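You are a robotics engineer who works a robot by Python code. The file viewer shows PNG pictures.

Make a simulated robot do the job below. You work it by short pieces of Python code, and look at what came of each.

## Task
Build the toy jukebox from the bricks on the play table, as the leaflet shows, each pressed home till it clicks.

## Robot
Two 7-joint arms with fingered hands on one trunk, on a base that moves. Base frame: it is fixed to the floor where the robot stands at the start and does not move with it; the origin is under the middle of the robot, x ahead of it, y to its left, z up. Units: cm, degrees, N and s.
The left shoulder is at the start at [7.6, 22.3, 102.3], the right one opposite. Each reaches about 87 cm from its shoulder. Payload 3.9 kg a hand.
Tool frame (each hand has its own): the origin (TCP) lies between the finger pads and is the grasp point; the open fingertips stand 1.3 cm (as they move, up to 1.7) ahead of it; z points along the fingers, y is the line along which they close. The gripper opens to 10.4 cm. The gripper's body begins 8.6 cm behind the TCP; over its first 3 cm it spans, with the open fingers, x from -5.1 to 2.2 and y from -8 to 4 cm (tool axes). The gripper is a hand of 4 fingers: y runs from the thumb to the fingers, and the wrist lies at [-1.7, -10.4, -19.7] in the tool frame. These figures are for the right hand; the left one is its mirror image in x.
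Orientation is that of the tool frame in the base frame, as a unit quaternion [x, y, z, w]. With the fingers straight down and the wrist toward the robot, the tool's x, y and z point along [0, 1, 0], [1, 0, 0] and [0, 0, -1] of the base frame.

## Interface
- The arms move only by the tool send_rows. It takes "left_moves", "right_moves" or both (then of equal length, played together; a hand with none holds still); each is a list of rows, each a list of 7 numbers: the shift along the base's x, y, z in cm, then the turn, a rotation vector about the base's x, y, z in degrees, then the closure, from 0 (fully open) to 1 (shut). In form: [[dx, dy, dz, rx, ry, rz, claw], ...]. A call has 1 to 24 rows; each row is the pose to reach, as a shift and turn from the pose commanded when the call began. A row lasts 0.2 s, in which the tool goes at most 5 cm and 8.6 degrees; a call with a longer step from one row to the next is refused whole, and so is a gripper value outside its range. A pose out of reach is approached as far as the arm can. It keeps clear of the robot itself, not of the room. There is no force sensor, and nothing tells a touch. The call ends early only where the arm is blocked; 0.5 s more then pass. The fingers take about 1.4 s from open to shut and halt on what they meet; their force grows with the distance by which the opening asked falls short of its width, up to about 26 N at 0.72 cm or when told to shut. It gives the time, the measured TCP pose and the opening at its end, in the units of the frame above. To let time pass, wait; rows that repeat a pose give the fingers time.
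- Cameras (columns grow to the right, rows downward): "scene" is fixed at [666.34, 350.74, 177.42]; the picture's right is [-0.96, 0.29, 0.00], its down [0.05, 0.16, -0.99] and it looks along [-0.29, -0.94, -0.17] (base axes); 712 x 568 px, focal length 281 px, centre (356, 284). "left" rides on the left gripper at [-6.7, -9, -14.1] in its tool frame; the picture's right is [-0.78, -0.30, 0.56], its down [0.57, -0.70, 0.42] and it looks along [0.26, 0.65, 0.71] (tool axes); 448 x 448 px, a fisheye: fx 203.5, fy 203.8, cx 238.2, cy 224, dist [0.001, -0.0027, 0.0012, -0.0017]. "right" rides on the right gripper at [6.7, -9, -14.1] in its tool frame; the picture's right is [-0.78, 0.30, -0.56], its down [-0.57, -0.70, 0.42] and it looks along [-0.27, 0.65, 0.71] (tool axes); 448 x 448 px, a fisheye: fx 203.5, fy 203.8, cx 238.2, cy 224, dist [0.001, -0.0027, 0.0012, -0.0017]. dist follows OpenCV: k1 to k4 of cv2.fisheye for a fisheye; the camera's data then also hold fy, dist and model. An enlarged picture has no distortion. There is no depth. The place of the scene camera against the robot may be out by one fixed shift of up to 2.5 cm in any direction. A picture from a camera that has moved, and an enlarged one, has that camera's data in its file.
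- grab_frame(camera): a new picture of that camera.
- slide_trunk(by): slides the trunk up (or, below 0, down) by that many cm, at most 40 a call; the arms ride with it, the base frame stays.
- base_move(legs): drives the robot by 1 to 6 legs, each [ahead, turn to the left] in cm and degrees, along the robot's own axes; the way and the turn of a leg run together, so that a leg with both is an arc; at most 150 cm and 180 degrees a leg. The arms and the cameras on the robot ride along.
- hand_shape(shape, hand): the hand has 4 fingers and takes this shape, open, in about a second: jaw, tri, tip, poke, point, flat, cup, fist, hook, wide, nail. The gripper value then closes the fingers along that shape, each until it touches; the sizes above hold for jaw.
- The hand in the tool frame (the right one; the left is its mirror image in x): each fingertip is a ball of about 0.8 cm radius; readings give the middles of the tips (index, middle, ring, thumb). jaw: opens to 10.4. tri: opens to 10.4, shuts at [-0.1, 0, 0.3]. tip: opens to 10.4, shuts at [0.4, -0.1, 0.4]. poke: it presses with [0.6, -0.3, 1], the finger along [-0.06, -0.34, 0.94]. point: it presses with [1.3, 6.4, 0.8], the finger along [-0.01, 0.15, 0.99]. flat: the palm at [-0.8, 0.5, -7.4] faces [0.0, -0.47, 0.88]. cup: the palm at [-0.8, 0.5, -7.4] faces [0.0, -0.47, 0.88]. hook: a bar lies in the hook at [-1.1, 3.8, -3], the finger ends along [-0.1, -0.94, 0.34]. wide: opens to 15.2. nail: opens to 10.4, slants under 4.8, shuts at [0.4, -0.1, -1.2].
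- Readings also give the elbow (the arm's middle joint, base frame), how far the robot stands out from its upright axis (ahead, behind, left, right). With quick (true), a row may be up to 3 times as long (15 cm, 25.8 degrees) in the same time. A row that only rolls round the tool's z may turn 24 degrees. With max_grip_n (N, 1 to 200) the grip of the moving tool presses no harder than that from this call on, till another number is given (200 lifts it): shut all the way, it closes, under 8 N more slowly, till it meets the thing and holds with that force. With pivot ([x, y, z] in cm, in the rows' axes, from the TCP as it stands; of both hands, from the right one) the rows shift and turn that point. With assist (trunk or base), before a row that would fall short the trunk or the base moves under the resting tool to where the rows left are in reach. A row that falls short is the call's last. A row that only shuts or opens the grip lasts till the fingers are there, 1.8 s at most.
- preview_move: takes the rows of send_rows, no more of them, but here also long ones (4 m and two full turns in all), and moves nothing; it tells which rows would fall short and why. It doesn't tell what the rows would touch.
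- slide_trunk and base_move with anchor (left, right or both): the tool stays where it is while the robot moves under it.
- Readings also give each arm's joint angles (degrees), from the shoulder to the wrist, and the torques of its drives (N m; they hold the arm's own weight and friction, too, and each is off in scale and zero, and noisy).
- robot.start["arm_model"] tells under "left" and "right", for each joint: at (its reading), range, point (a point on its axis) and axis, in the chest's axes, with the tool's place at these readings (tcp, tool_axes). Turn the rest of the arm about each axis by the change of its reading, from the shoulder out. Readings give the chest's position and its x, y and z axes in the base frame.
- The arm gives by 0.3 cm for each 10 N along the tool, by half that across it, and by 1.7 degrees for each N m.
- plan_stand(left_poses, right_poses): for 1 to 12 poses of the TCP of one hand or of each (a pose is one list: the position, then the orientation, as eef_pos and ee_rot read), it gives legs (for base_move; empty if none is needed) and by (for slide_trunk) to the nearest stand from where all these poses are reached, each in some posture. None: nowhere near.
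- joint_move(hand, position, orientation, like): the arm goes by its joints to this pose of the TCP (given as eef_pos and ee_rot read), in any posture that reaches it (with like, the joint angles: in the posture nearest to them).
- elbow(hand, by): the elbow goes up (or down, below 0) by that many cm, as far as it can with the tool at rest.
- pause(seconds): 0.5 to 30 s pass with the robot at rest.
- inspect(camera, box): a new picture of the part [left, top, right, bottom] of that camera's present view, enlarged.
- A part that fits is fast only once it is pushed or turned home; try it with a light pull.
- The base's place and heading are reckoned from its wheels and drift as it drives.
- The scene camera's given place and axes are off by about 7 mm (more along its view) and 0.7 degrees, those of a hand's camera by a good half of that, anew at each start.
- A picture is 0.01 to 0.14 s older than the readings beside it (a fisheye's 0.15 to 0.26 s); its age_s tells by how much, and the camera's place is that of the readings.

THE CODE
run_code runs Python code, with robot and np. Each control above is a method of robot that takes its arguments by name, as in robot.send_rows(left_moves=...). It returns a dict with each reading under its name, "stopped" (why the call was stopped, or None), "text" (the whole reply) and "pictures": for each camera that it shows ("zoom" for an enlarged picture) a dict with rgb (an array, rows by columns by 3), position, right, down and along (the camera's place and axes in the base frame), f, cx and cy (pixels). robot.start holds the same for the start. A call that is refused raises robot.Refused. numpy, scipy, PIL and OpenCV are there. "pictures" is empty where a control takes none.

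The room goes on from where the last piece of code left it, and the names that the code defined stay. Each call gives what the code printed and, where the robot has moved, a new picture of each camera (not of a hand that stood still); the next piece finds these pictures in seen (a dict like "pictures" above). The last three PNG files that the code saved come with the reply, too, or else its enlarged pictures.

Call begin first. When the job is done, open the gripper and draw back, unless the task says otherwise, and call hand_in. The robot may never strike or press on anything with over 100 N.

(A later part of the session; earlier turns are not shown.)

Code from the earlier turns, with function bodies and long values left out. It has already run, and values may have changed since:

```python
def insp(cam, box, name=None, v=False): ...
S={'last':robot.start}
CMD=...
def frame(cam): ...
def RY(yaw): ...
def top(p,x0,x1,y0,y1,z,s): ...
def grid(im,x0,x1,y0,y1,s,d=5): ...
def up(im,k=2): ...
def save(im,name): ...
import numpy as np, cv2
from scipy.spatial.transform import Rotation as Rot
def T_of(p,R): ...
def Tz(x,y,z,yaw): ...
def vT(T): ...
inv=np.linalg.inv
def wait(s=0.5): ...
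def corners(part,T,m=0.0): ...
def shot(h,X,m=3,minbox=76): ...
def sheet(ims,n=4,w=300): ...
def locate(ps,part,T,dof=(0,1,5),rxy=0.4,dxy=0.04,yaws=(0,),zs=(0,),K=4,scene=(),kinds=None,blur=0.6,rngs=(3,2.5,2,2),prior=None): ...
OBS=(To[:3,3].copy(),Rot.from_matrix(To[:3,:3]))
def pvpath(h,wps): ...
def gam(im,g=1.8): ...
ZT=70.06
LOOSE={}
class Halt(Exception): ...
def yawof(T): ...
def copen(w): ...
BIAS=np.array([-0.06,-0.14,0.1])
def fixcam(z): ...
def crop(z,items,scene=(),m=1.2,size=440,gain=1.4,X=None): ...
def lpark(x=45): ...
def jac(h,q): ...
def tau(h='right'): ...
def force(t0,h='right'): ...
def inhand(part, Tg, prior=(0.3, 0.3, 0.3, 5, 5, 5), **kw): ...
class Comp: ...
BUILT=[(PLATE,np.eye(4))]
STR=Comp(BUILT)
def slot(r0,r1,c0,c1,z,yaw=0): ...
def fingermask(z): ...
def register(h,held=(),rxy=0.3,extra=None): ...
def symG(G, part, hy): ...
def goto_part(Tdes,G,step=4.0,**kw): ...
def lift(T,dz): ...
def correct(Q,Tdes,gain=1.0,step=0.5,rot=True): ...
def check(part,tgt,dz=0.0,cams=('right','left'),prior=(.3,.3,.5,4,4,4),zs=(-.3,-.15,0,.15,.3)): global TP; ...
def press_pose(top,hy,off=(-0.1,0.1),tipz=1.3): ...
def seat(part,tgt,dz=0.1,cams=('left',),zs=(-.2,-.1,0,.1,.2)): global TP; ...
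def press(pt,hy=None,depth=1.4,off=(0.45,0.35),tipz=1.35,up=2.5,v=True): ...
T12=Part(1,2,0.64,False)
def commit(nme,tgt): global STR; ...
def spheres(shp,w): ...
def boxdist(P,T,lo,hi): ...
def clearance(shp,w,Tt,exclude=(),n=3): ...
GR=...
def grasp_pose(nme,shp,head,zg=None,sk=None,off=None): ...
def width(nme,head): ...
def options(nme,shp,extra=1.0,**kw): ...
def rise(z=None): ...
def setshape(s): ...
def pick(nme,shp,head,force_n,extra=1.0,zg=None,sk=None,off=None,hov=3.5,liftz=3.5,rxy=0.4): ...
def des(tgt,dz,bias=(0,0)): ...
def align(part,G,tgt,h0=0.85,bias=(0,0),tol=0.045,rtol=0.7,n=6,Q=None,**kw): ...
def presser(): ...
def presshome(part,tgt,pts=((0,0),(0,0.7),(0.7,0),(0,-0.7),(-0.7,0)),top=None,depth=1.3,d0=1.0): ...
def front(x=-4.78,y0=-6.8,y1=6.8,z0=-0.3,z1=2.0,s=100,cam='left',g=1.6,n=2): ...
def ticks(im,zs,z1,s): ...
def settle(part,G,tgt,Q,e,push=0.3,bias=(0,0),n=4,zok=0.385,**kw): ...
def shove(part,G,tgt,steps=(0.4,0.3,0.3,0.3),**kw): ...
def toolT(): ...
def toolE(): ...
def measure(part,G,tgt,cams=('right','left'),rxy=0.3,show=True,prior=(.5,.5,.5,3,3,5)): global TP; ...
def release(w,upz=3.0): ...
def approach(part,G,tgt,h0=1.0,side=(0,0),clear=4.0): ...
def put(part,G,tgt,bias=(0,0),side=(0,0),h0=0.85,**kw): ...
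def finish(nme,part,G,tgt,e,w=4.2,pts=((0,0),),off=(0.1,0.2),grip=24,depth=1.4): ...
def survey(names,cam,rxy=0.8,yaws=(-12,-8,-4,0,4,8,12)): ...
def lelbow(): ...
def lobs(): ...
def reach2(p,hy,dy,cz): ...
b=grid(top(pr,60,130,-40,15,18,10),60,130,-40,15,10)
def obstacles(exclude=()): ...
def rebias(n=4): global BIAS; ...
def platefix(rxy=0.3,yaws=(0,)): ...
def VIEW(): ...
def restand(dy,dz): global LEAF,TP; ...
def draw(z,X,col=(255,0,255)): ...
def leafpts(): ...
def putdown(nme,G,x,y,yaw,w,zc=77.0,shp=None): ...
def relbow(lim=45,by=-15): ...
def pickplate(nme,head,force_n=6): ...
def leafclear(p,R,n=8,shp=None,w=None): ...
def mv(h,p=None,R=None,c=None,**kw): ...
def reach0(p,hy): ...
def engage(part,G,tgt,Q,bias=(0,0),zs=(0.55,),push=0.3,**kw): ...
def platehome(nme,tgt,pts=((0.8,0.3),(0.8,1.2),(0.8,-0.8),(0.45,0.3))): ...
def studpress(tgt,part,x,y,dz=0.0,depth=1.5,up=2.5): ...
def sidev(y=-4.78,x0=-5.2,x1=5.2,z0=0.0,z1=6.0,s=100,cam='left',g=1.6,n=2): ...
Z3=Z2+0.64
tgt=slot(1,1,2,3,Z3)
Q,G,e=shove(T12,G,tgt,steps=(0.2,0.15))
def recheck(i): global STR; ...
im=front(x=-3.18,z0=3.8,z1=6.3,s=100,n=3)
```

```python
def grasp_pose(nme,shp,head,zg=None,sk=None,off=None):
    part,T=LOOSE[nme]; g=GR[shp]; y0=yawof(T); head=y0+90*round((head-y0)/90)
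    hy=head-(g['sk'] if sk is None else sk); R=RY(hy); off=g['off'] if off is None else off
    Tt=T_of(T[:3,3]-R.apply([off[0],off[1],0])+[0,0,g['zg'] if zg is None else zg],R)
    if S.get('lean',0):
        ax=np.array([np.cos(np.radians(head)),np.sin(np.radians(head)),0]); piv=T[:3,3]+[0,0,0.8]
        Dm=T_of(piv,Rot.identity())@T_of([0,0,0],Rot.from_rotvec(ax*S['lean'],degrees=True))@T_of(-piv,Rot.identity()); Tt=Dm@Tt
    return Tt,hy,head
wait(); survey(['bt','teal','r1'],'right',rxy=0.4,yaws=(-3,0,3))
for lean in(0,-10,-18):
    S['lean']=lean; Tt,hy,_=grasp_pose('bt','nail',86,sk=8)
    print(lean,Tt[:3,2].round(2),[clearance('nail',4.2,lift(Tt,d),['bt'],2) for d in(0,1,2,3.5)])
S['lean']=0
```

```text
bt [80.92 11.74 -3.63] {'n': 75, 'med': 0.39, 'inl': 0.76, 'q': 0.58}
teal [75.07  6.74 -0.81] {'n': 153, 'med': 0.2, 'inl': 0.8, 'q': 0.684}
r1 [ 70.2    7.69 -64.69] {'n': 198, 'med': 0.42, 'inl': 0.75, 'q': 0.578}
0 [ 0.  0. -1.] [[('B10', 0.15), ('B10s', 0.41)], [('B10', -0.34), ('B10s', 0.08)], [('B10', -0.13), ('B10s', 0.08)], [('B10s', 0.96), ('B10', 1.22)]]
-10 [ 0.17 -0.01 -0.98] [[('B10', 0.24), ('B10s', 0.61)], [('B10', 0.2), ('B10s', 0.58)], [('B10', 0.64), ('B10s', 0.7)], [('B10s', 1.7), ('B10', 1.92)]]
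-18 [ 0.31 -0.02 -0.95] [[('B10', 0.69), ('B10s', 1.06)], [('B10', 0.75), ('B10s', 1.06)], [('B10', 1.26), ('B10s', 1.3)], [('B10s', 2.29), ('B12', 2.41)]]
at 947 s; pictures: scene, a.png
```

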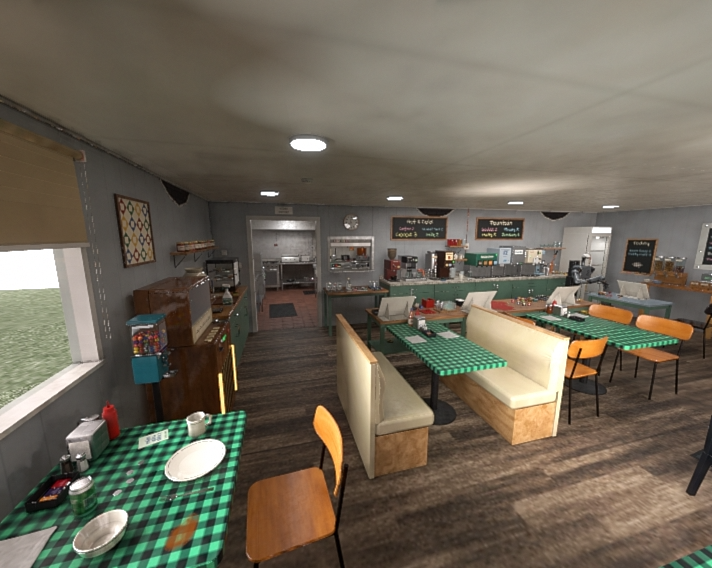

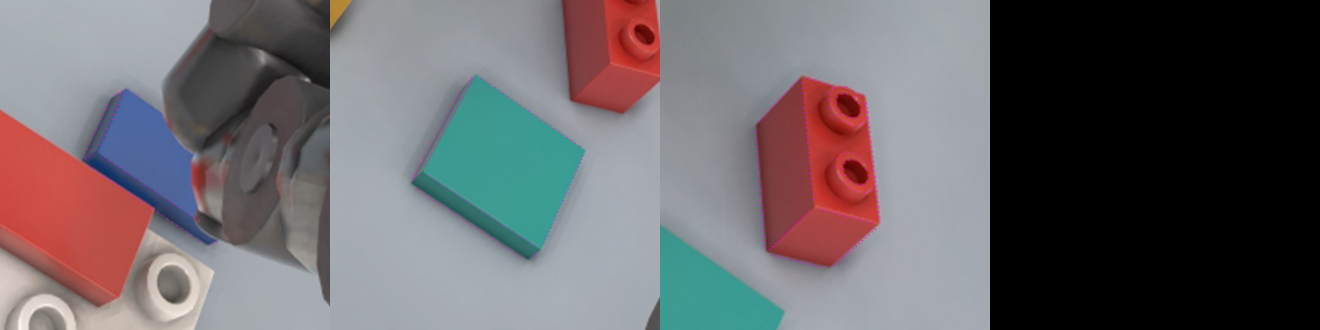

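```python
def pick(nme,shp,head,force_n,extra=1.0,zg=None,sk=None,off=None,hov=3.5,liftz=3.5,rxy=0.4,out=(0,0)):
    part,T=LOOSE[nme]; w=width(nme,head)+extra
    rise(); setshape(shp); RT=lambda T:Rot.from_matrix(T[:3,:3])
    Tt,hy,head=grasp_pose(nme,shp,head,zg,sk,off); print('clear',clearance(shp,w,Tt,[nme]))
    mv('right',np.r_[Tt[:2,3]-BIAS[:2]+out,CMD['right']['p'][2]],RT(Tt),c=copen(w),max_grip_n=200)
    mv('right',Tt[:3,3]-BIAS+[out[0],out[1],hov],step=2); wait()
    z=fingermask(fixcam(shot('right',corners(part,T,0.5),minbox=60)))
    T,info=locate([z],part,T,rxy=rxy,dxy=0.05,yaws=(-3,0,3),blur=1.0,K=3); LOOSE[nme][1]=T; ims=[crop(z,[(part,T)])]
    print(nme,vT(T)[[0,1,5]].round(2),info,S['last']['right_joint angles'],S['last']['right_opening']); S['ims']=ims
    if info['q']<0.35: save(ims[0],'a.png'); raise Halt('poor fit')
    Tt,hy,head=grasp_pose(nme,shp,head,zg,sk,off)
    mv('right',Tt[:3,3]-BIAS+[0,0,0.8],RT(Tt),step=1.0); wait()
    z=fingermask(fixcam(shot('right',corners(part,T,0.5),minbox=60)))
    Q,info=locate([z],part,T,dof=(0,1,2,5),rxy=0.25,dxy=0.05,K=3,prior=(.5,.5,.1,1,1,5)); G=inv(z['tool'])@Q
    Gd=inv(lift(Tt,0.8))@T; d=z['tool'][:3,:3]@(G[:3,3]-Gd[:3,3]); print(' low fix',d.round(2),info['q'])
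    d=np.clip(d,-.25,.25)*[0.8,0.8,0.5]
    mv('right',Tt[:3,3]-BIAS+d,step=0.5); G=inv(Tt)@T
    r=mv('right',c=1.0,max_grip_n=force_n); wait(); print(' shut',S['last']['right_opening'])
    mv('right',CMD['right']['p']+[out[0],out[1],liftz],step=0.8); wait()
    if shp=='nail': G[2,3]+=0.25
    G,Q,z,info=inhand(part,G,prior=(.3,.3,.3,10,10,8)); print(' held',S['last']['right_opening'],'G',G[:3,3].round(2),'tilt',vT(Q@Tz(0,0,0,-yawof(Q)))[3:5].round(1),'yaw',round(yawof(Q),1),info)
    ims.append(crop(z,[(part,Q)])); S['ims']=ims; save(sheet(ims,2,440),'a.png')
    if info['q']<0.3: raise Halt('not held?')
    return G
rise(); lelbow(); mv('left',[40,2,80],OBS[1])
mv('right',[81,10,81],RY(120)); relbow()
S['lean']=-14
try:
    Tt,hy,_=grasp_pose('bt','nail',86,sk=8,zg=-0.42)
    if pvpath('right',[(Tt[:3,3]+[-1,0,10],Rot.from_matrix(Tt[:3,:3])),(Tt[:3,3],Rot.from_matrix(Tt[:3,:3]))]):
        G=pick('bt','nail',86,5,extra=0.9,sk=8,zg=-0.42,out=(-1.2,0.5),hov=3,liftz=2.2)
finally: S['lean']=0
```

```text
['every row is in reach']
clear [('B10', 0.46), ('B10s', 0.83), ('B12', 1.41)]
bt [80.99 11.81 -3.47] {'n': 96, 'med': 0.25, 'inl': 0.83, 'q': 0.691} [37.3, 8.8, -62.2, 86.4, -4.4, -98.0, 72.2] 4.13
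 low fix [ 0.18  0.12 -0.03] 0.668
 shut 2.48
 held 2.56 G [ 0.68 -0.08 -0.1 ] tilt [  0.9 -10. ] yaw -2.1 {'n': 131, 'med': 0.11, 'inl': 0.98, 'q': 0.711}
at 963 s; pictures: scene, right, left, a.png
```

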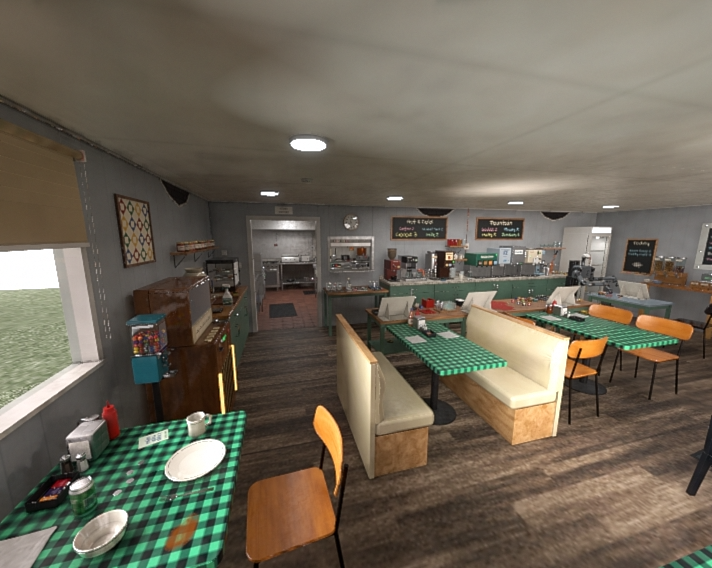

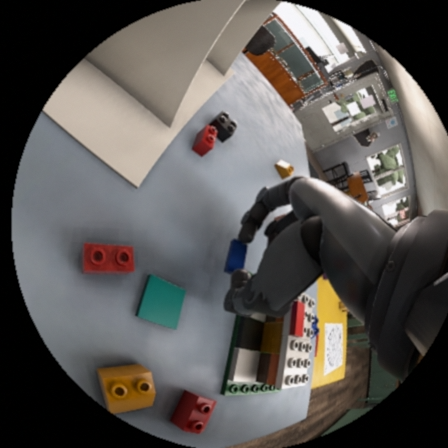

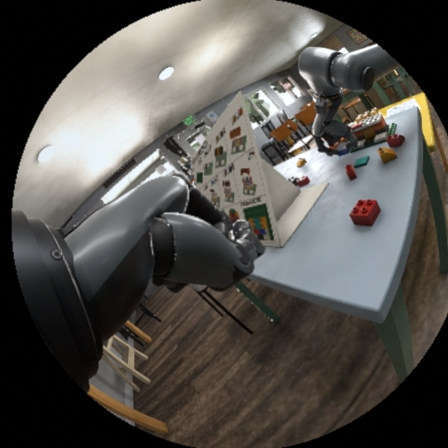

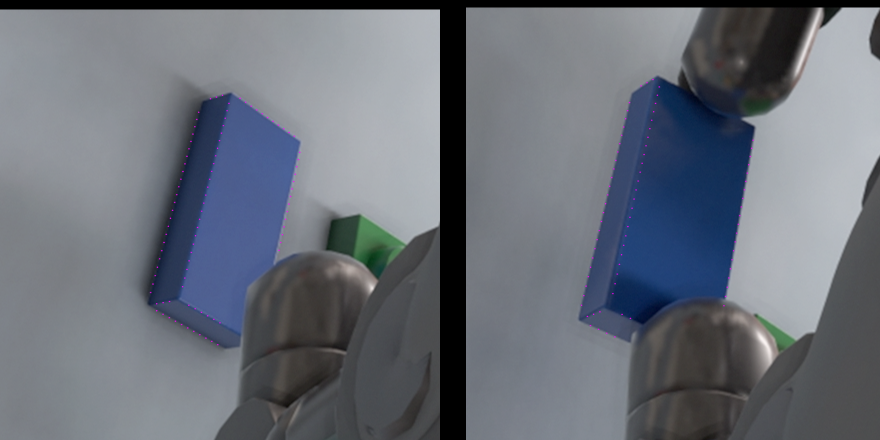

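```python
mv('right',CMD['right']['p']+[-1,4,0.8],step=1.5)
putdown('bt',G,78,17.5,5,3.9,zc=73)
rise(77); mv('right',[78,17,77],RY(170))
SAFE=77
try: G=pick('bt','nail',185,5,sk=14,off=(0.46,-0.12)); im0=S['ims']
finally: SAFE=82
tgt=slot(1,1,4,5,Z3); G=symG(G,T12,165)
G=approach(T12,G,tgt,h0=1.2); Q,G,e=align(T12,G,tgt,h0=0.9,bias=(-0.02,-0.07),rtol=1.0,n=5)
save(sheet(im0+S['ims'],2,440),'a.png')
```

```text
putdown clear [('r2', 2.77), ('r2s', 3.1), ('teal', 3.69)] hand yaw 86
bt now [77.92 17.42  4.34] 0.508
clear [('r2', 1.49), ('r2s', 1.63), ('leafbase', 3.42)]
bt [77.93 17.39  4.32] {'n': 94, 'med': 0.21, 'inl': 0.98, 'q': 0.761} [52.5, 23.2, -54.3, 75.9, 74.8, -58.9, -33.7] 2.74
 low fix [-0.02  0.11 -0.07] 0.691
 shut 1.04
 held 0.73 G [ 0.39 -0.33  0.08] tilt [ 8.5 -5.6] yaw -0.4 {'n': 125, 'med': 0.18, 'inl': 0.99, 'q': 0.822}
err [ 0.14 -0.27  1.63 -2.55  0.54 -3.63] q 0.544 | reg [0.692, 0.775] TP [87.82  6.11 -2.75] G [ 0.51 -0.5  -0.12] op 0.67
err [-0.18  0.07  0.89 -0.28  1.04 -0.47] q 0.563 | reg [0.7, 0.786] TP [87.87  6.09 -2.56] G [ 0.5  -0.47 -0.08] op 0.67
err [-0.06  0.03  0.75  0.88 -1.78  1.92] q 0.569 | reg [0.699, 0.783] TP [87.82  6.02 -2.52] G [ 0.4  -0.38  0.07] op 0.67
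err [ 0.02 -0.14  0.97 -0.2   0.97  0.96] q 0.561 | reg [0.691, 0.779] TP [87.91  6.08 -2.66] G [ 0.46 -0.47 -0.06] op 0.67
err [-0.01 -0.15  0.89 -0.85 -2.09  0.27] q 0.537 | reg [0.691, 0.778] TP [87.87  6.11 -2.56] G [ 0.49 -0.5  -0.11] op 0.67
err [ 0.07 -0.02  0.86 -0.44  2.51 -0.35] q 0.505 | reg [0.692, 0.778] TP [87.83  6.1  -2.67] G [ 0.47 -0.46 -0.09] op 0.67
at 997 s; pictures: scene, right, left, b.png, a.png
```

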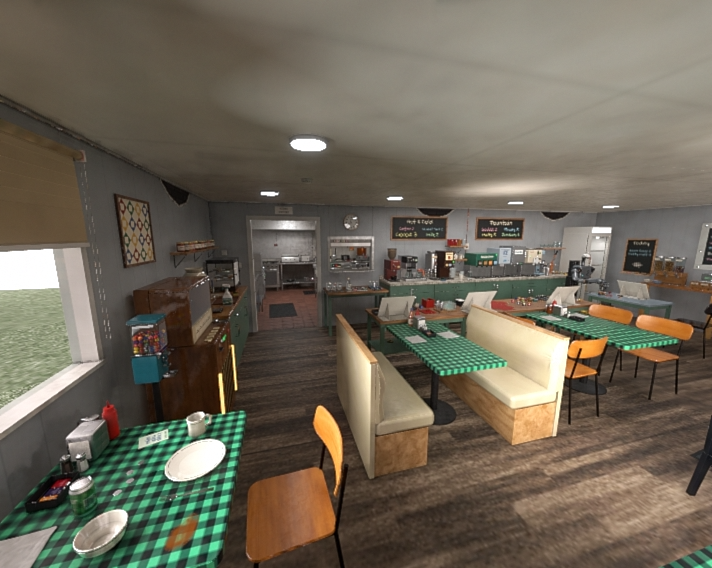

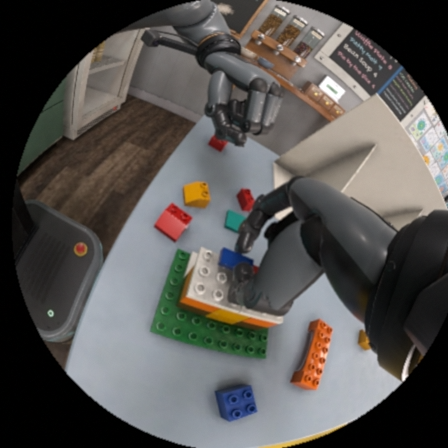

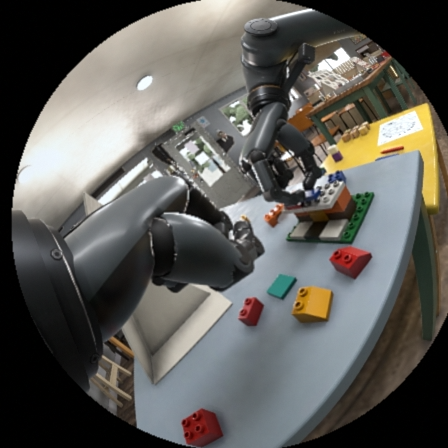

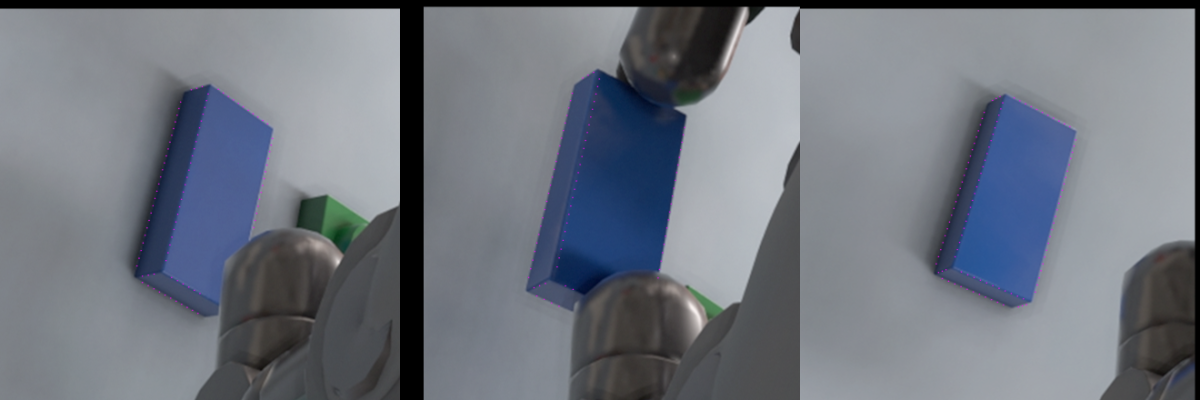

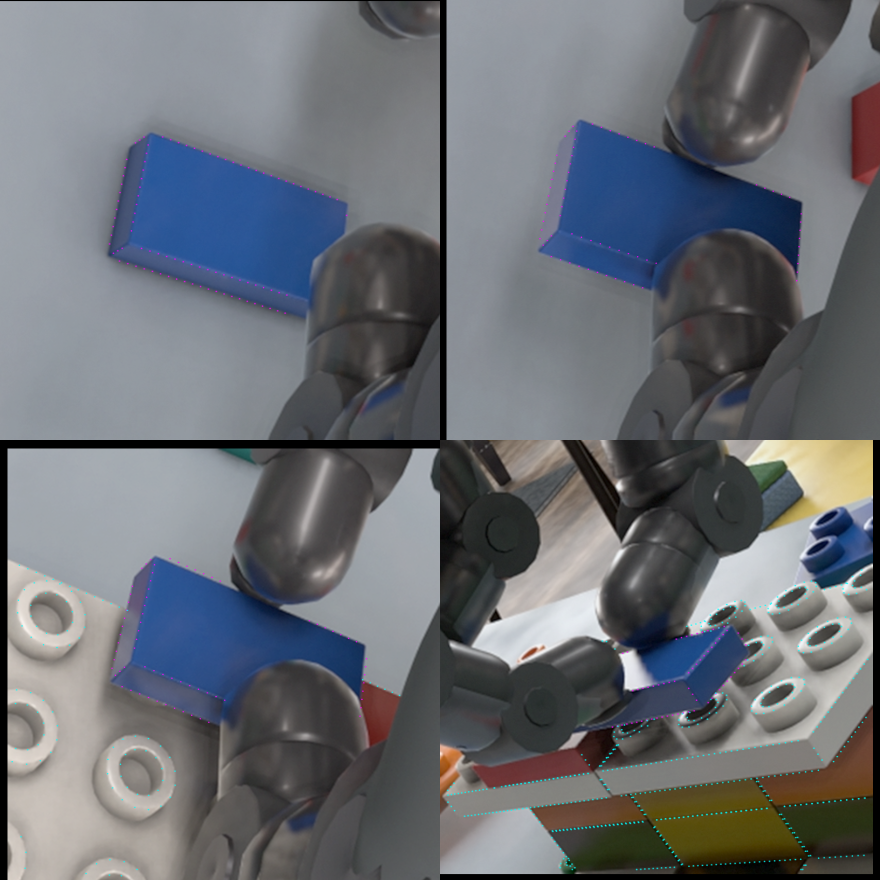

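```python
Gs=[]
for d in([0,0,0],[0,-.3,.3],[.3,-.3,.3],[0,0,0.1]):
    b=CMD['right']['p'].copy() if not Gs else b
    mv('right',b+d); wait(); Q,Gi,e=measure(T12,G,tgt); Gs.append(Gi)
Rm=Rot.from_matrix([g[:3,:3] for g in Gs]).mean(); G=T_of(np.median([g[:3,3] for g in Gs],0),Rm)
print([(Rot.from_matrix(g[:3,:3])*Rm.inv()).as_rotvec(degrees=True).round(1) for g in Gs])
Q=S['zs'][0]['tool']@G
pri=(.1,.1,.1,.4,.4,.6)
Q,G,e=align(T12,G,tgt,h0=0.85,bias=(-0.02,-0.07),rtol=1.0,n=4,Q=Q,prior=pri)
save(sheet(S['ims'],2,440),'a.png')
```

```text
err [ 0.06 -0.01  0.84  0.37  1.91  0.07] q 0.558 | reg [0.695, 0.775] TP [87.83  6.1  -2.67] G [ 0.46 -0.47 -0.07] op 0.67
err [ 0.06 -0.34  1.16 -1.08  1.94  0.02] q 0.524 | reg [0.686, 0.778] TP [87.8   6.03 -2.68] G [ 0.47 -0.45 -0.07] op 0.67
err [ 0.38 -0.31  1.15  0.17  2.86 -0.26] q 0.536 | reg [0.691, 0.778] TP [87.87  6.02 -2.69] G [ 0.46 -0.46 -0.08] op 0.67
err [ 0.01 -0.07  0.94  0.26  0.23  0.16] q 0.569 | reg [0.687, 0.778] TP [87.81  6.1  -2.67] G [ 0.45 -0.46 -0.05] op 0.67
[array([-0.2, -0.4, -0.1]), array([-0.1,  1. ,  0.1]), array([-1.1, -0.1,  0.1]), array([ 1.4, -0.5, -0.1])]
err [-0.04 -0.05  0.85  0.2  -1.42  0.25] q 0.519 | reg [0.684, 0.778] TP [87.81  6.12 -2.7 ] G [ 0.46 -0.45 -0.04] op 0.67
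err [ 0.06 -0.06  0.86  0.08  0.06 -0.29] q 0.557 | reg [0.688, 0.781] TP [87.78  6.05 -2.56] G [ 0.46 -0.46 -0.05] op 0.67
err [-0.05 -0.05  0.84 -0.03 -0.02  0.24] q 0.526 | reg [0.69, 0.779] TP [87.83  6.04 -2.75] G [ 0.46 -0.46 -0.06] op 0.67
at 1004 s; pictures: scene, a.png
```

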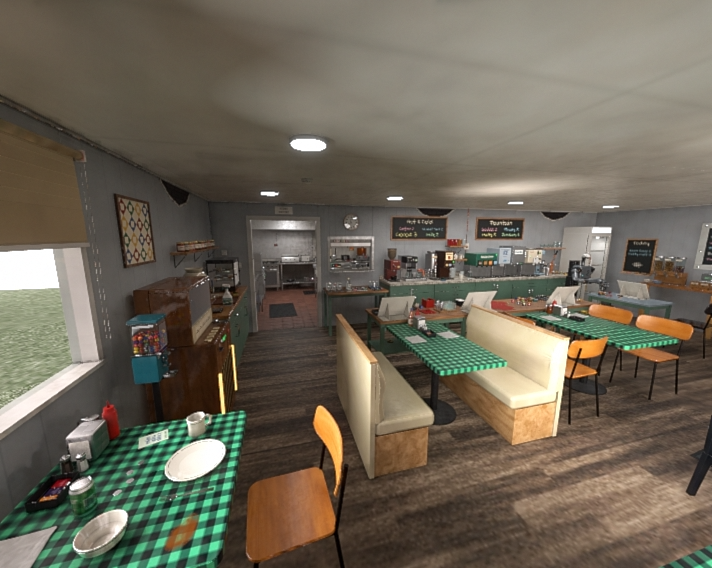

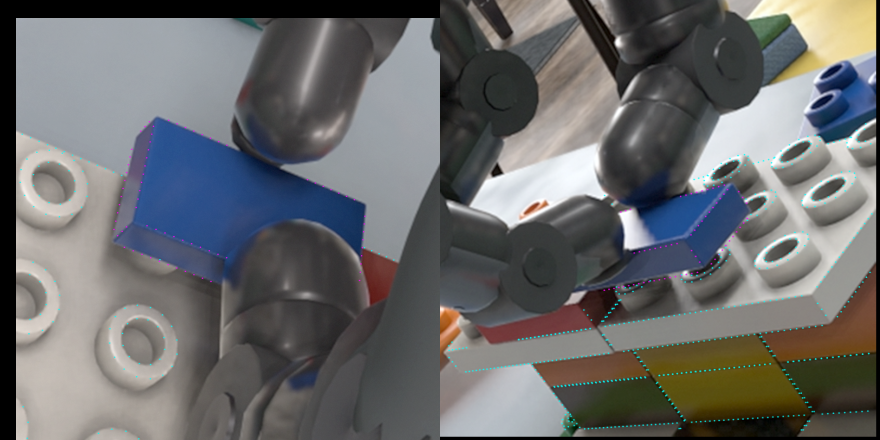

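```python
pri=(.2,.2,.2,1.5,1.5,1.5)
Q,G,e=engage(T12,G,tgt,Q,bias=(-0.02,-0.05),push=0.25,prior=pri); Q,G,e=settle(T12,G,tgt,Q,e,bias=(-0.01,-0.02),push=0.25,prior=pri,n=2)
```

```text
err [-0.07 -0.12  0.6  -0.09  2.44  0.09] q 0.563 | reg [0.69, 0.786] TP [87.88  6.05 -2.64] G [ 0.46 -0.46 -0.06] op 0.67
err [-0.05 -0.01  0.59 -0.08  2.38  0.06] q 0.572 | reg [0.687, 0.786] TP [87.88  6.09 -2.71] G [ 0.46 -0.45 -0.06] op 0.67
err [-0.02  0.01  0.3  -0.19  3.18 -0.48] q 0.615 | reg [0.687, 0.789] TP [87.86  6.04 -2.2 ] G [ 0.45 -0.44 -0.11] op 0.73
F [-2.2  1.2 -5.4] defl [-0.02 -0.21  0.2 ]
at 1008 s; pictures: scene, right, a.png
```

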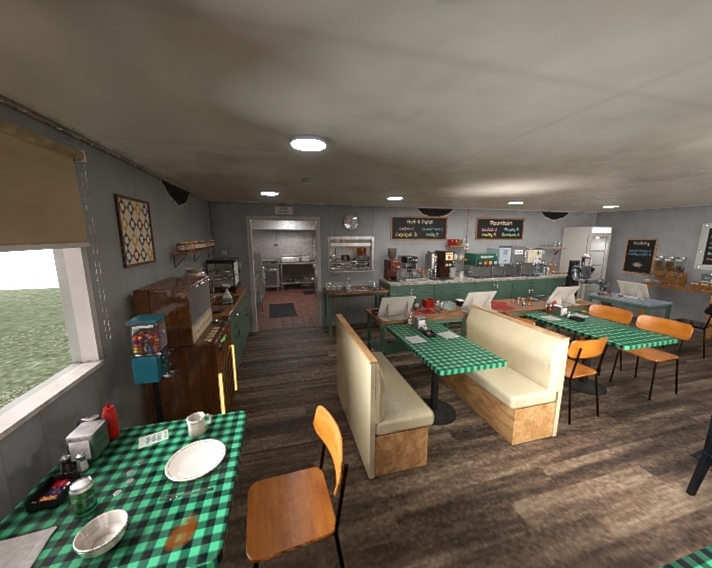

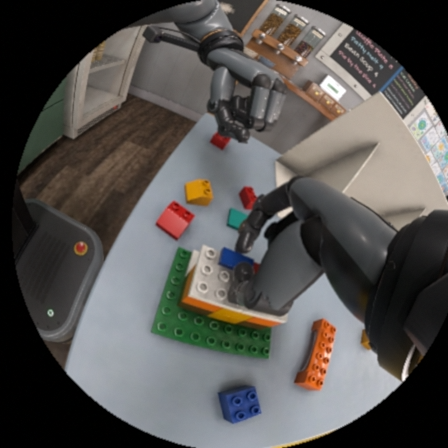

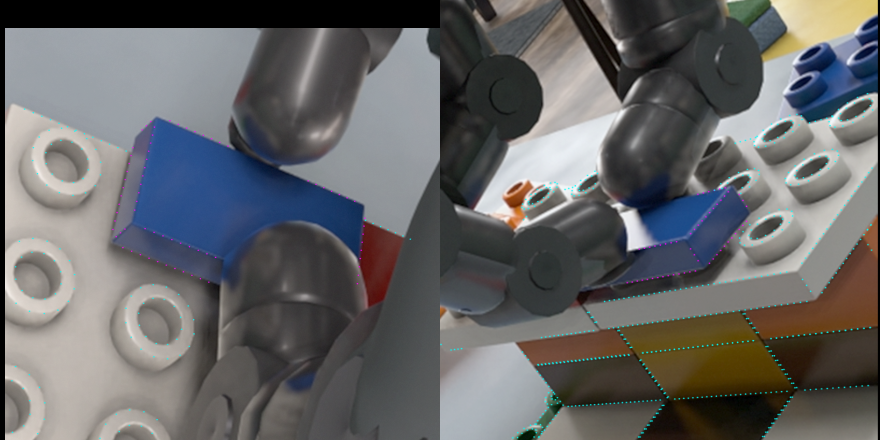

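```python
release(2.3); mv('right',R=RY(177)); presser(); Q,e=check(T12,tgt,0.25)
assert np.abs(e[:2]).max()<0.1 and e[2]<0.4
studpress(tgt,T12,0.05,0,dz=0.1,depth=0.85); wait(); Q,e=check(T12,tgt,0.05,zs=(-.1,0,.1,.2))
for k in range(3):
    y=float(np.clip(e[3]*0.3,-.55,.55)); studpress(tgt,T12,0.05,y,depth=0.9,up=3.5); wait(); Q,e=check(T12,tgt,0.03,zs=(-.1,0,.1))
    if e[2]<0.035 and abs(e[3])<0.5: break
save(sheet(S['ims'],2,440),'a.png')
im=front(x=-3.18,z0=3.8,z1=6.3,s=100,n=3); save(ticks(im,[4.46,5.1,5.74],6.3,100),'b.png')
```

```text
check [-0.04  0.06  0.42 -0.33 -2.57  0.49] q 0.297 | reg [0.355, 0.405] TP [88.23  5.88 -2.21]
Traceback (most recent call last):
  File "code108", line 2, in <module>
    assert np.abs(e[:2]).max()<0.1 and e[2]<0.4
           ^^^^^^^^^^^^^^^^^^^^^^^^^^^^^^^^^^^^
AssertionError
at 1019 s; pictures: scene, right, 2757_zoom.png, 2759_zoom.png, 2761_zoom.png
```

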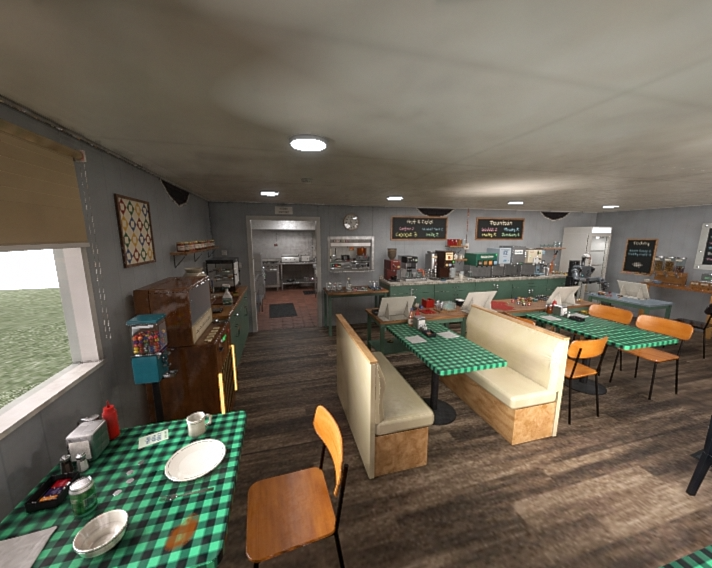

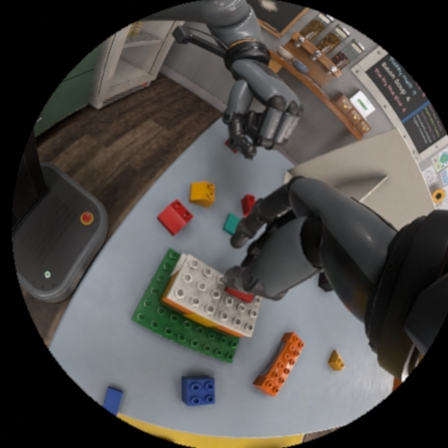

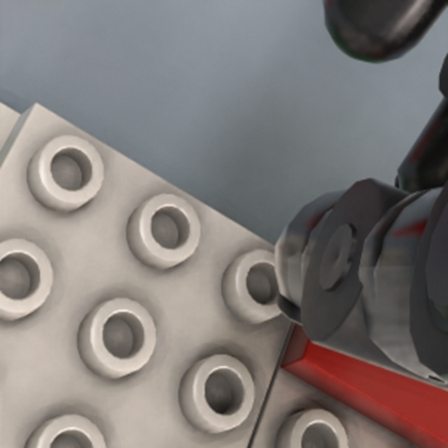

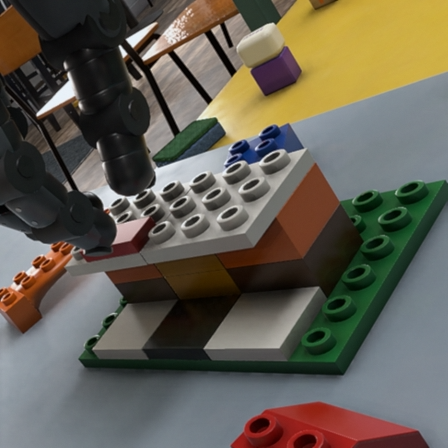

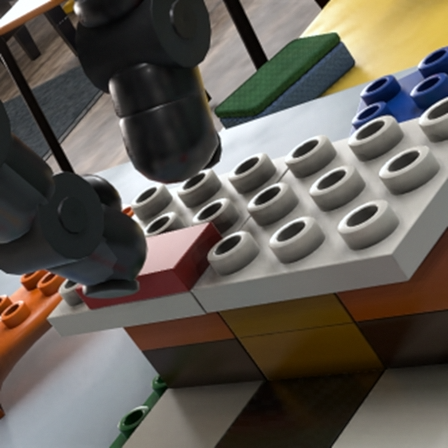

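```python
print(S['last']['text']); print(CMD['right'])
pl=frame('left'); save(up(pl['rgb']),'a.png')
z=insp('left',[250,130,390,270]); save(gam(up(z['rgb']),1.4),'b.png')
```

```text
time: 1018.6
left_eef_pos: [71.94, 1.97, 78.78]
left_ee_rot: [0.316, 0.909, 0.26, 0.081]
left_opening: 9.58
left_shape: fist
left_fingertips: [[-0.8, -0.51, -5.61], [1.1, -0.72, -5.51], [2.92, -0.94, -6.04], [-2.11, 1.55, -1.76]]
left_joint angles: [-28.4, 12.6, -17.4, 139.7, 33.5, -46.0, -30.0]
left_joint torques: [2.37, -0.18, 0.9, 8.16, -0.25, 0.92, 0.06]
left_elbow: [54.96, -46.32, 84.43]
right_eef_pos: [85.03, 5.2, 78.32]
right_ee_rot: [-0.687, 0.727, 0.0, 0.003]
right_opening: 0.69
right_shape: tri
right_fingertips: [[0.87, 1.84, 0.44], [-1.1, 0.36, 0.42], [-2.95, -0.65, -5.41], [0.02, -1.26, 0.34]]
right_joint angles: [38.6, 46.7, -49.5, 116.5, 75.2, -64.6, -25.5]
right_joint torques: [14.72, 2.9, 7.58, 4.63, -0.43, 0.69, -0.11]
right_elbow: [122.23, -16.69, 96.26]
trunk travel left (down, up): [-55.8, 38.2]
robot x, y, heading: [82.26, -41.87, 88.9]
stands out: [53.2, 24.4, 32.9, 47.0]
chest position: [82.07, -42.09, 110.44]
chest axes: [[0.0204, 0.9998, -0.0001], [-0.9998, 0.0204, 0.0], [0.0, 0.0001, 1.0]]
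{'p': array([85.007,  4.995, 78.492]), 'R': Rotation.from_matrix(array([[-0.052, -0.999, -0.   ],
                            [-0.999,  0.052, -0.   ],
                            [ 0.   ,  0.   , -1.   ]])), 'c': 1.0}
at 1019 s; pictures: a.png, b.png
```

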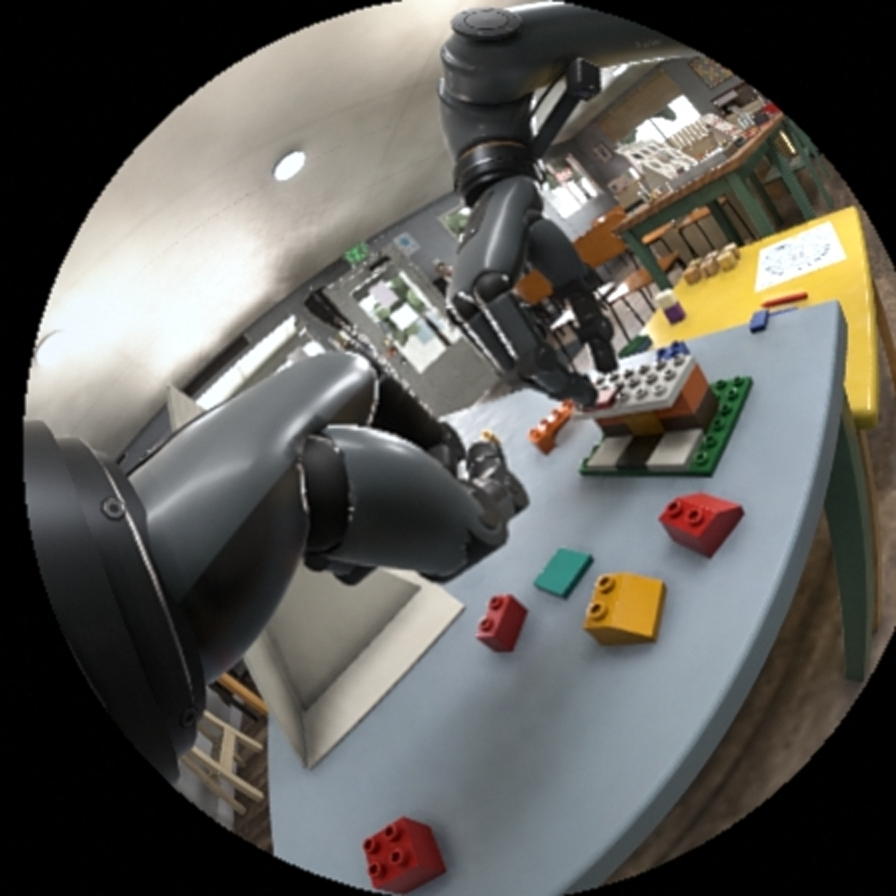

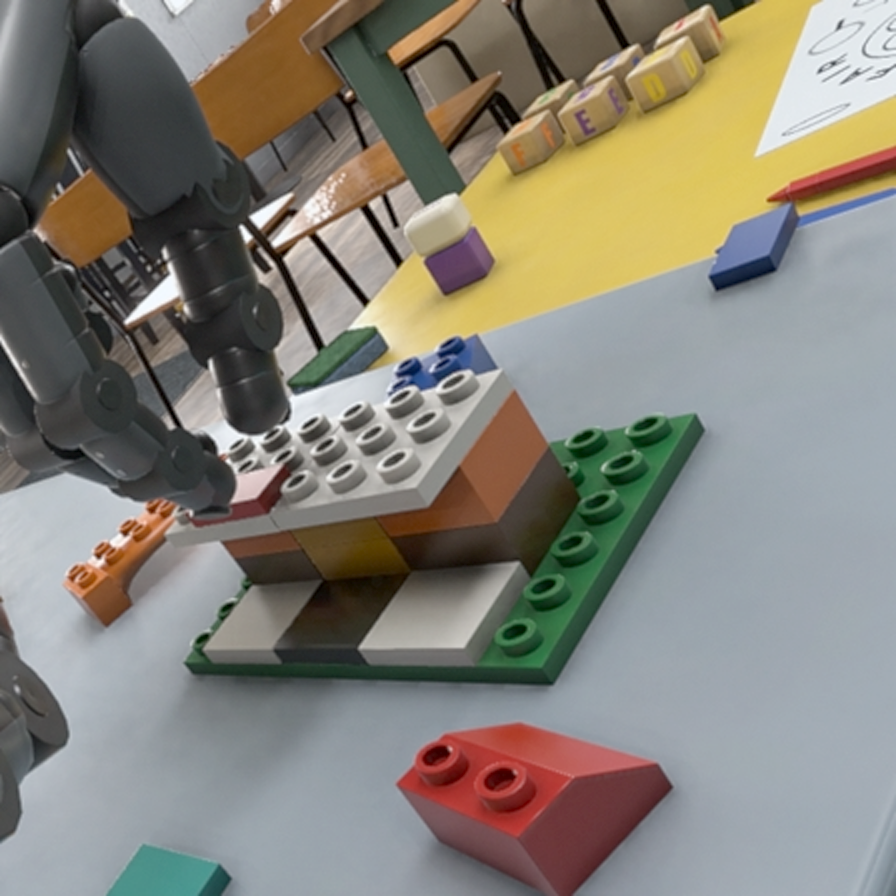

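```python
mv('right',CMD['right']['p']+[0,0,4],step=1); mv('right',c=copen(3))
mv('right',VIEW(),RY(170)); Q,info=platefix(1.0,(-3,-2,-1,0,1,2,3)); TP=Tz(Q[0,3],Q[1,3],ZT,yawof(Q))
mv('right',[100,6,82],RY(170)); wait()
z=fixcam(shot('right',[[98,-6,70],[108,-6,70],[98,6,70],[108,6,70]]))
save(grid(top(z,95,110,-8,8,ZT,50),95,110,-8,8,50,1),'a.png'); save(up(z['rgb']),'b.png')
```

```text
plate [88.59  5.91 70.24  0.04  0.03 -2.27] {'n': 2387, 'med': 0.23, 'inl': 0.95, 'q': 0.8}
at 1024 s; pictures: scene, right, a.png, b.png
```

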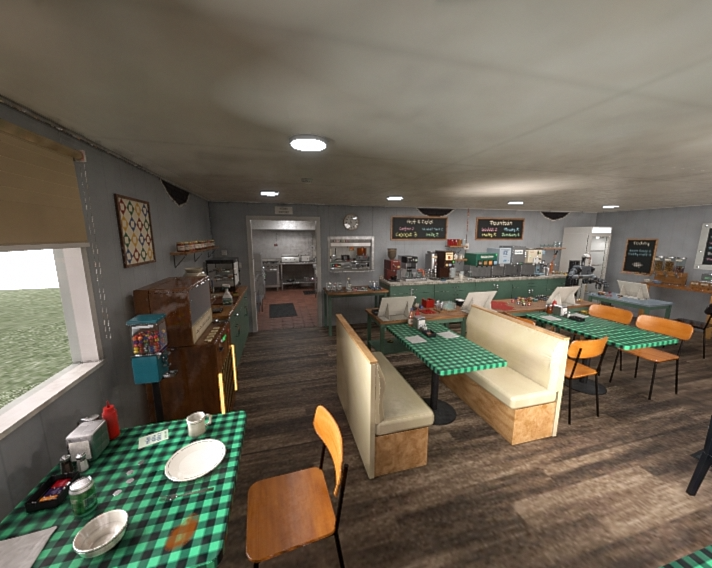

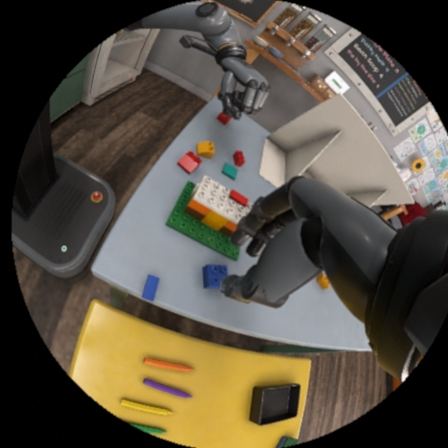

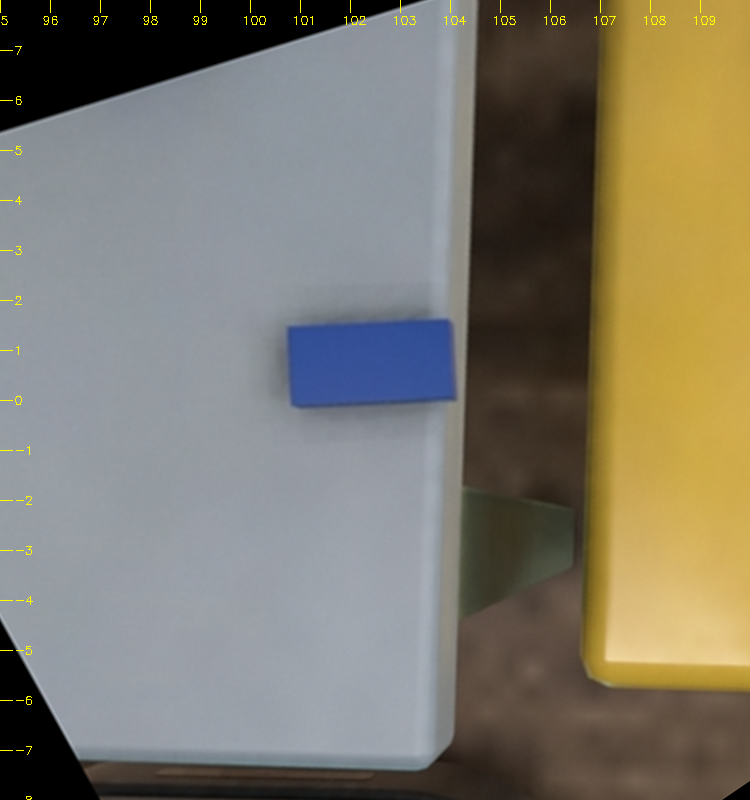

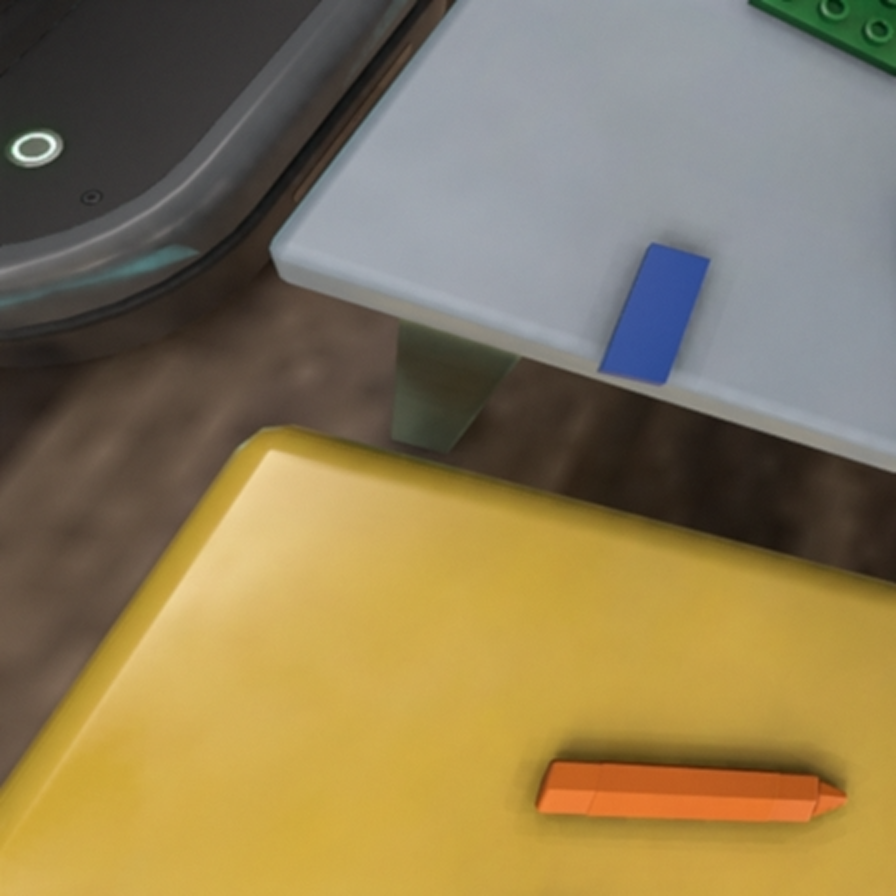

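```python
def release(w,upz=3.0,look=None):
    defl=(S['last']['right_eef_pos']-CMD['right']['p']-BIAS)[2]
    mv('right',CMD['right']['p']+[0,0,max(0,defl-0.12)],step=0.4); mv('right',c=copen(w)); wait()
    print(' opened',S['last']['right_opening'])
    if S['last']['right_opening']<w-0.4: raise Halt('not open')
    if look: look()
    mv('right',CMD['right']['p']+[0,0,upz],step=0.8)
LOOSE['bt'][1]=Tz(102.45,0.72,ZT,92); survey(['bt','blue'],'right',rxy=0.4,yaws=(-3,0,3))
options('bt','nail',sk=14); relbow()
G=pick('bt','nail',92,4,sk=14,off=(0.46,-0.12),zg=-0.58)
```

```text
bt [102.54   0.67  92.83] {'n': 114, 'med': 0.27, 'inl': 0.96, 'q': 0.813}
blue [97.82  8.87 18.51] {'n': 230, 'med': 0.29, 'inl': 0.93, 'q': 0.737}
bt head 3 w 3.2 [('B0', 3.38), ('B0s', 3.62), ('blue', 4.63)] [  92.   44. -123.  118.   83.  -80. -169.] 0.0
bt head 93 w 1.6 [('blue', 3.22), ('blues', 3.51), ('B0', 8.34)] [-14.  30. -31. 126. -10. -72.  50.] 0.0
bt head 183 w 3.2 [('blue', 2.7), ('blues', 2.84), ('B0', 3.77)] [ 13.  66. -37. 119.  84. -53. -46.] 0.0
bt head 273 w 1.6 [('blue', 3.35), ('blues', 3.78), ('B0', 5.32)] [  40.   49.  -54.   98.   93. -103. -117.] 0.0
clear [('blue', 3.15), ('blues', 3.45), ('B0', 8.3)]
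bt [102.49   0.43  92.79] {'n': 95, 'med': 0.3, 'inl': 0.75, 'q': 0.655} [-17.6, 14.5, -25.0, 129.9, -14.3, -77.2, 34.0] 2.65
 low fix [0.27 0.36 0.01] 0.665
 shut 1.24
 held 1.01 G [ 0.33 -0.17 -0.17] tilt [ 8.1 -1. ] yaw 89.6 {'n': 122, 'med': 0.14, 'inl': 0.95, 'q': 0.801}
at 1038 s; pictures: scene, right, a.png
```

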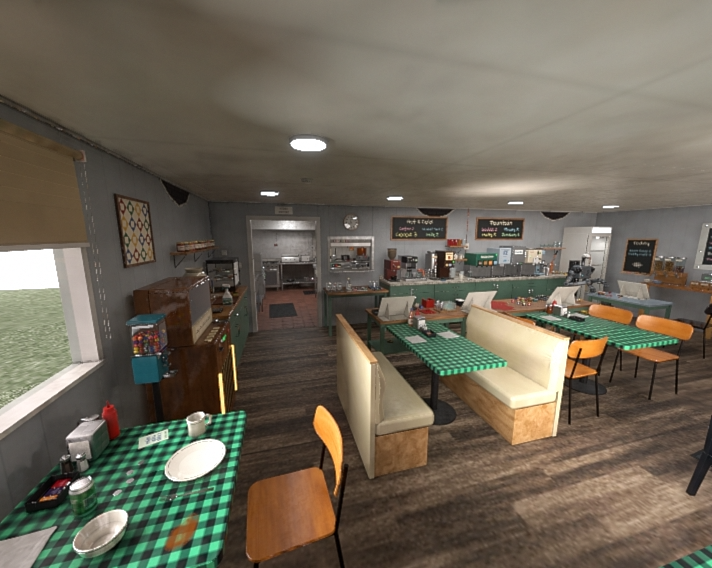

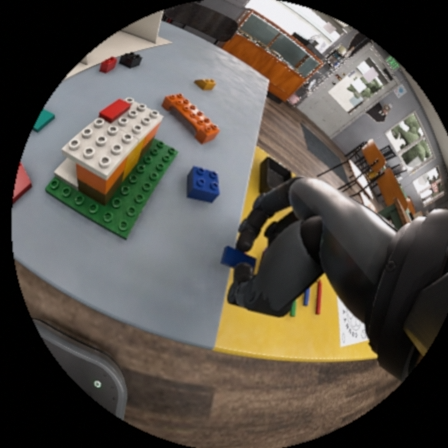

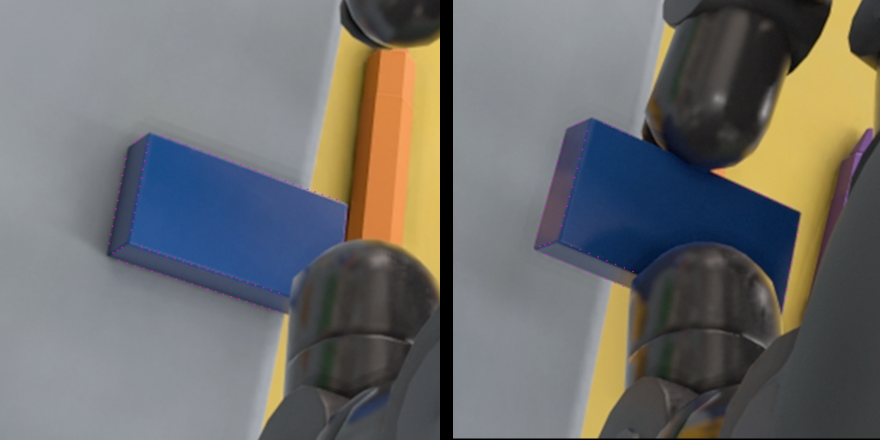

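```python
mv('right',CMD['right']['p']+[-4,0,0.5],step=1.5)
G=symG(G,T12,165)
G=approach(T12,G,tgt,h0=1.2); Q,G,e=measure(T12,G,tgt); pri=(.2,.2,.2,1.2,1.2,1.2)
Q,G,e=align(T12,G,tgt,h0=0.9,bias=(-0.02,-0.07),rtol=1.2,n=5,Q=Q,prior=pri)
Q,G,e=engage(T12,G,tgt,Q,bias=(-0.02,-0.05),push=0.25,prior=pri); Q,G,e=settle(T12,G,tgt,Q,e,bias=(-0.01,-0.02),push=0.25,prior=pri,n=2)
```

```text
err [-0.03 -0.16  1.51 -1.71 -0.54  0.05] q 0.558 | reg [0.737, 0.781] TP [88.66  5.92 -2.13] G [ 0.42 -0.31 -0.37] op 1.01
err [-0.02 -0.08  1.   -1.33  0.11 -0.42] q 0.553 | reg [0.751, 0.781] TP [88.64  5.87 -2.09] G [ 0.46 -0.32 -0.4 ] op 1.01
err [-0.04 -0.    0.84  0.97  1.52  0.24] q 0.581 | reg [0.751, 0.783] TP [88.67  5.86 -2.16] G [ 0.44 -0.3  -0.38] op 1.01
err [ 0.02 -0.1   0.93 -0.17  6.64  1.22] q 0.64 | reg [0.746, 0.779] TP [88.63  5.88 -2.24] G [ 0.43 -0.32 -0.36] op 0.94
err [ 0.02 -0.07  0.94 -0.2   1.48 -0.16] q 0.632 | reg [0.832, 0.782] TP [88.66  5.84 -2.05] G [ 0.42 -0.33 -0.37] op 0.94
err [-0.03  0.01  0.72  0.09 -8.58 -0.87] q 0.52 | reg [0.828, 0.772] TP [88.62  5.81 -2.28] G [ 0.39 -0.31 -0.25] op 0.68
err [-0.03 -0.08  0.58  0.17 -9.47 -0.79] q 0.538 | reg [0.826, 0.776] TP [88.61  5.97 -2.3 ] G [ 0.39 -0.32 -0.21] op 0.68
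err [-0.02  0.    0.29 -0.31 -9.29 -0.87] q 0.519 | reg [0.831, 0.766] TP [88.64  5.82 -2.37] G [ 0.38 -0.34 -0.24] op 0.71
F [ 0.5 -0.5 -3.3] defl [-0.12  0.09  0.09]
at 1054 s; pictures: scene, right, a.png
```

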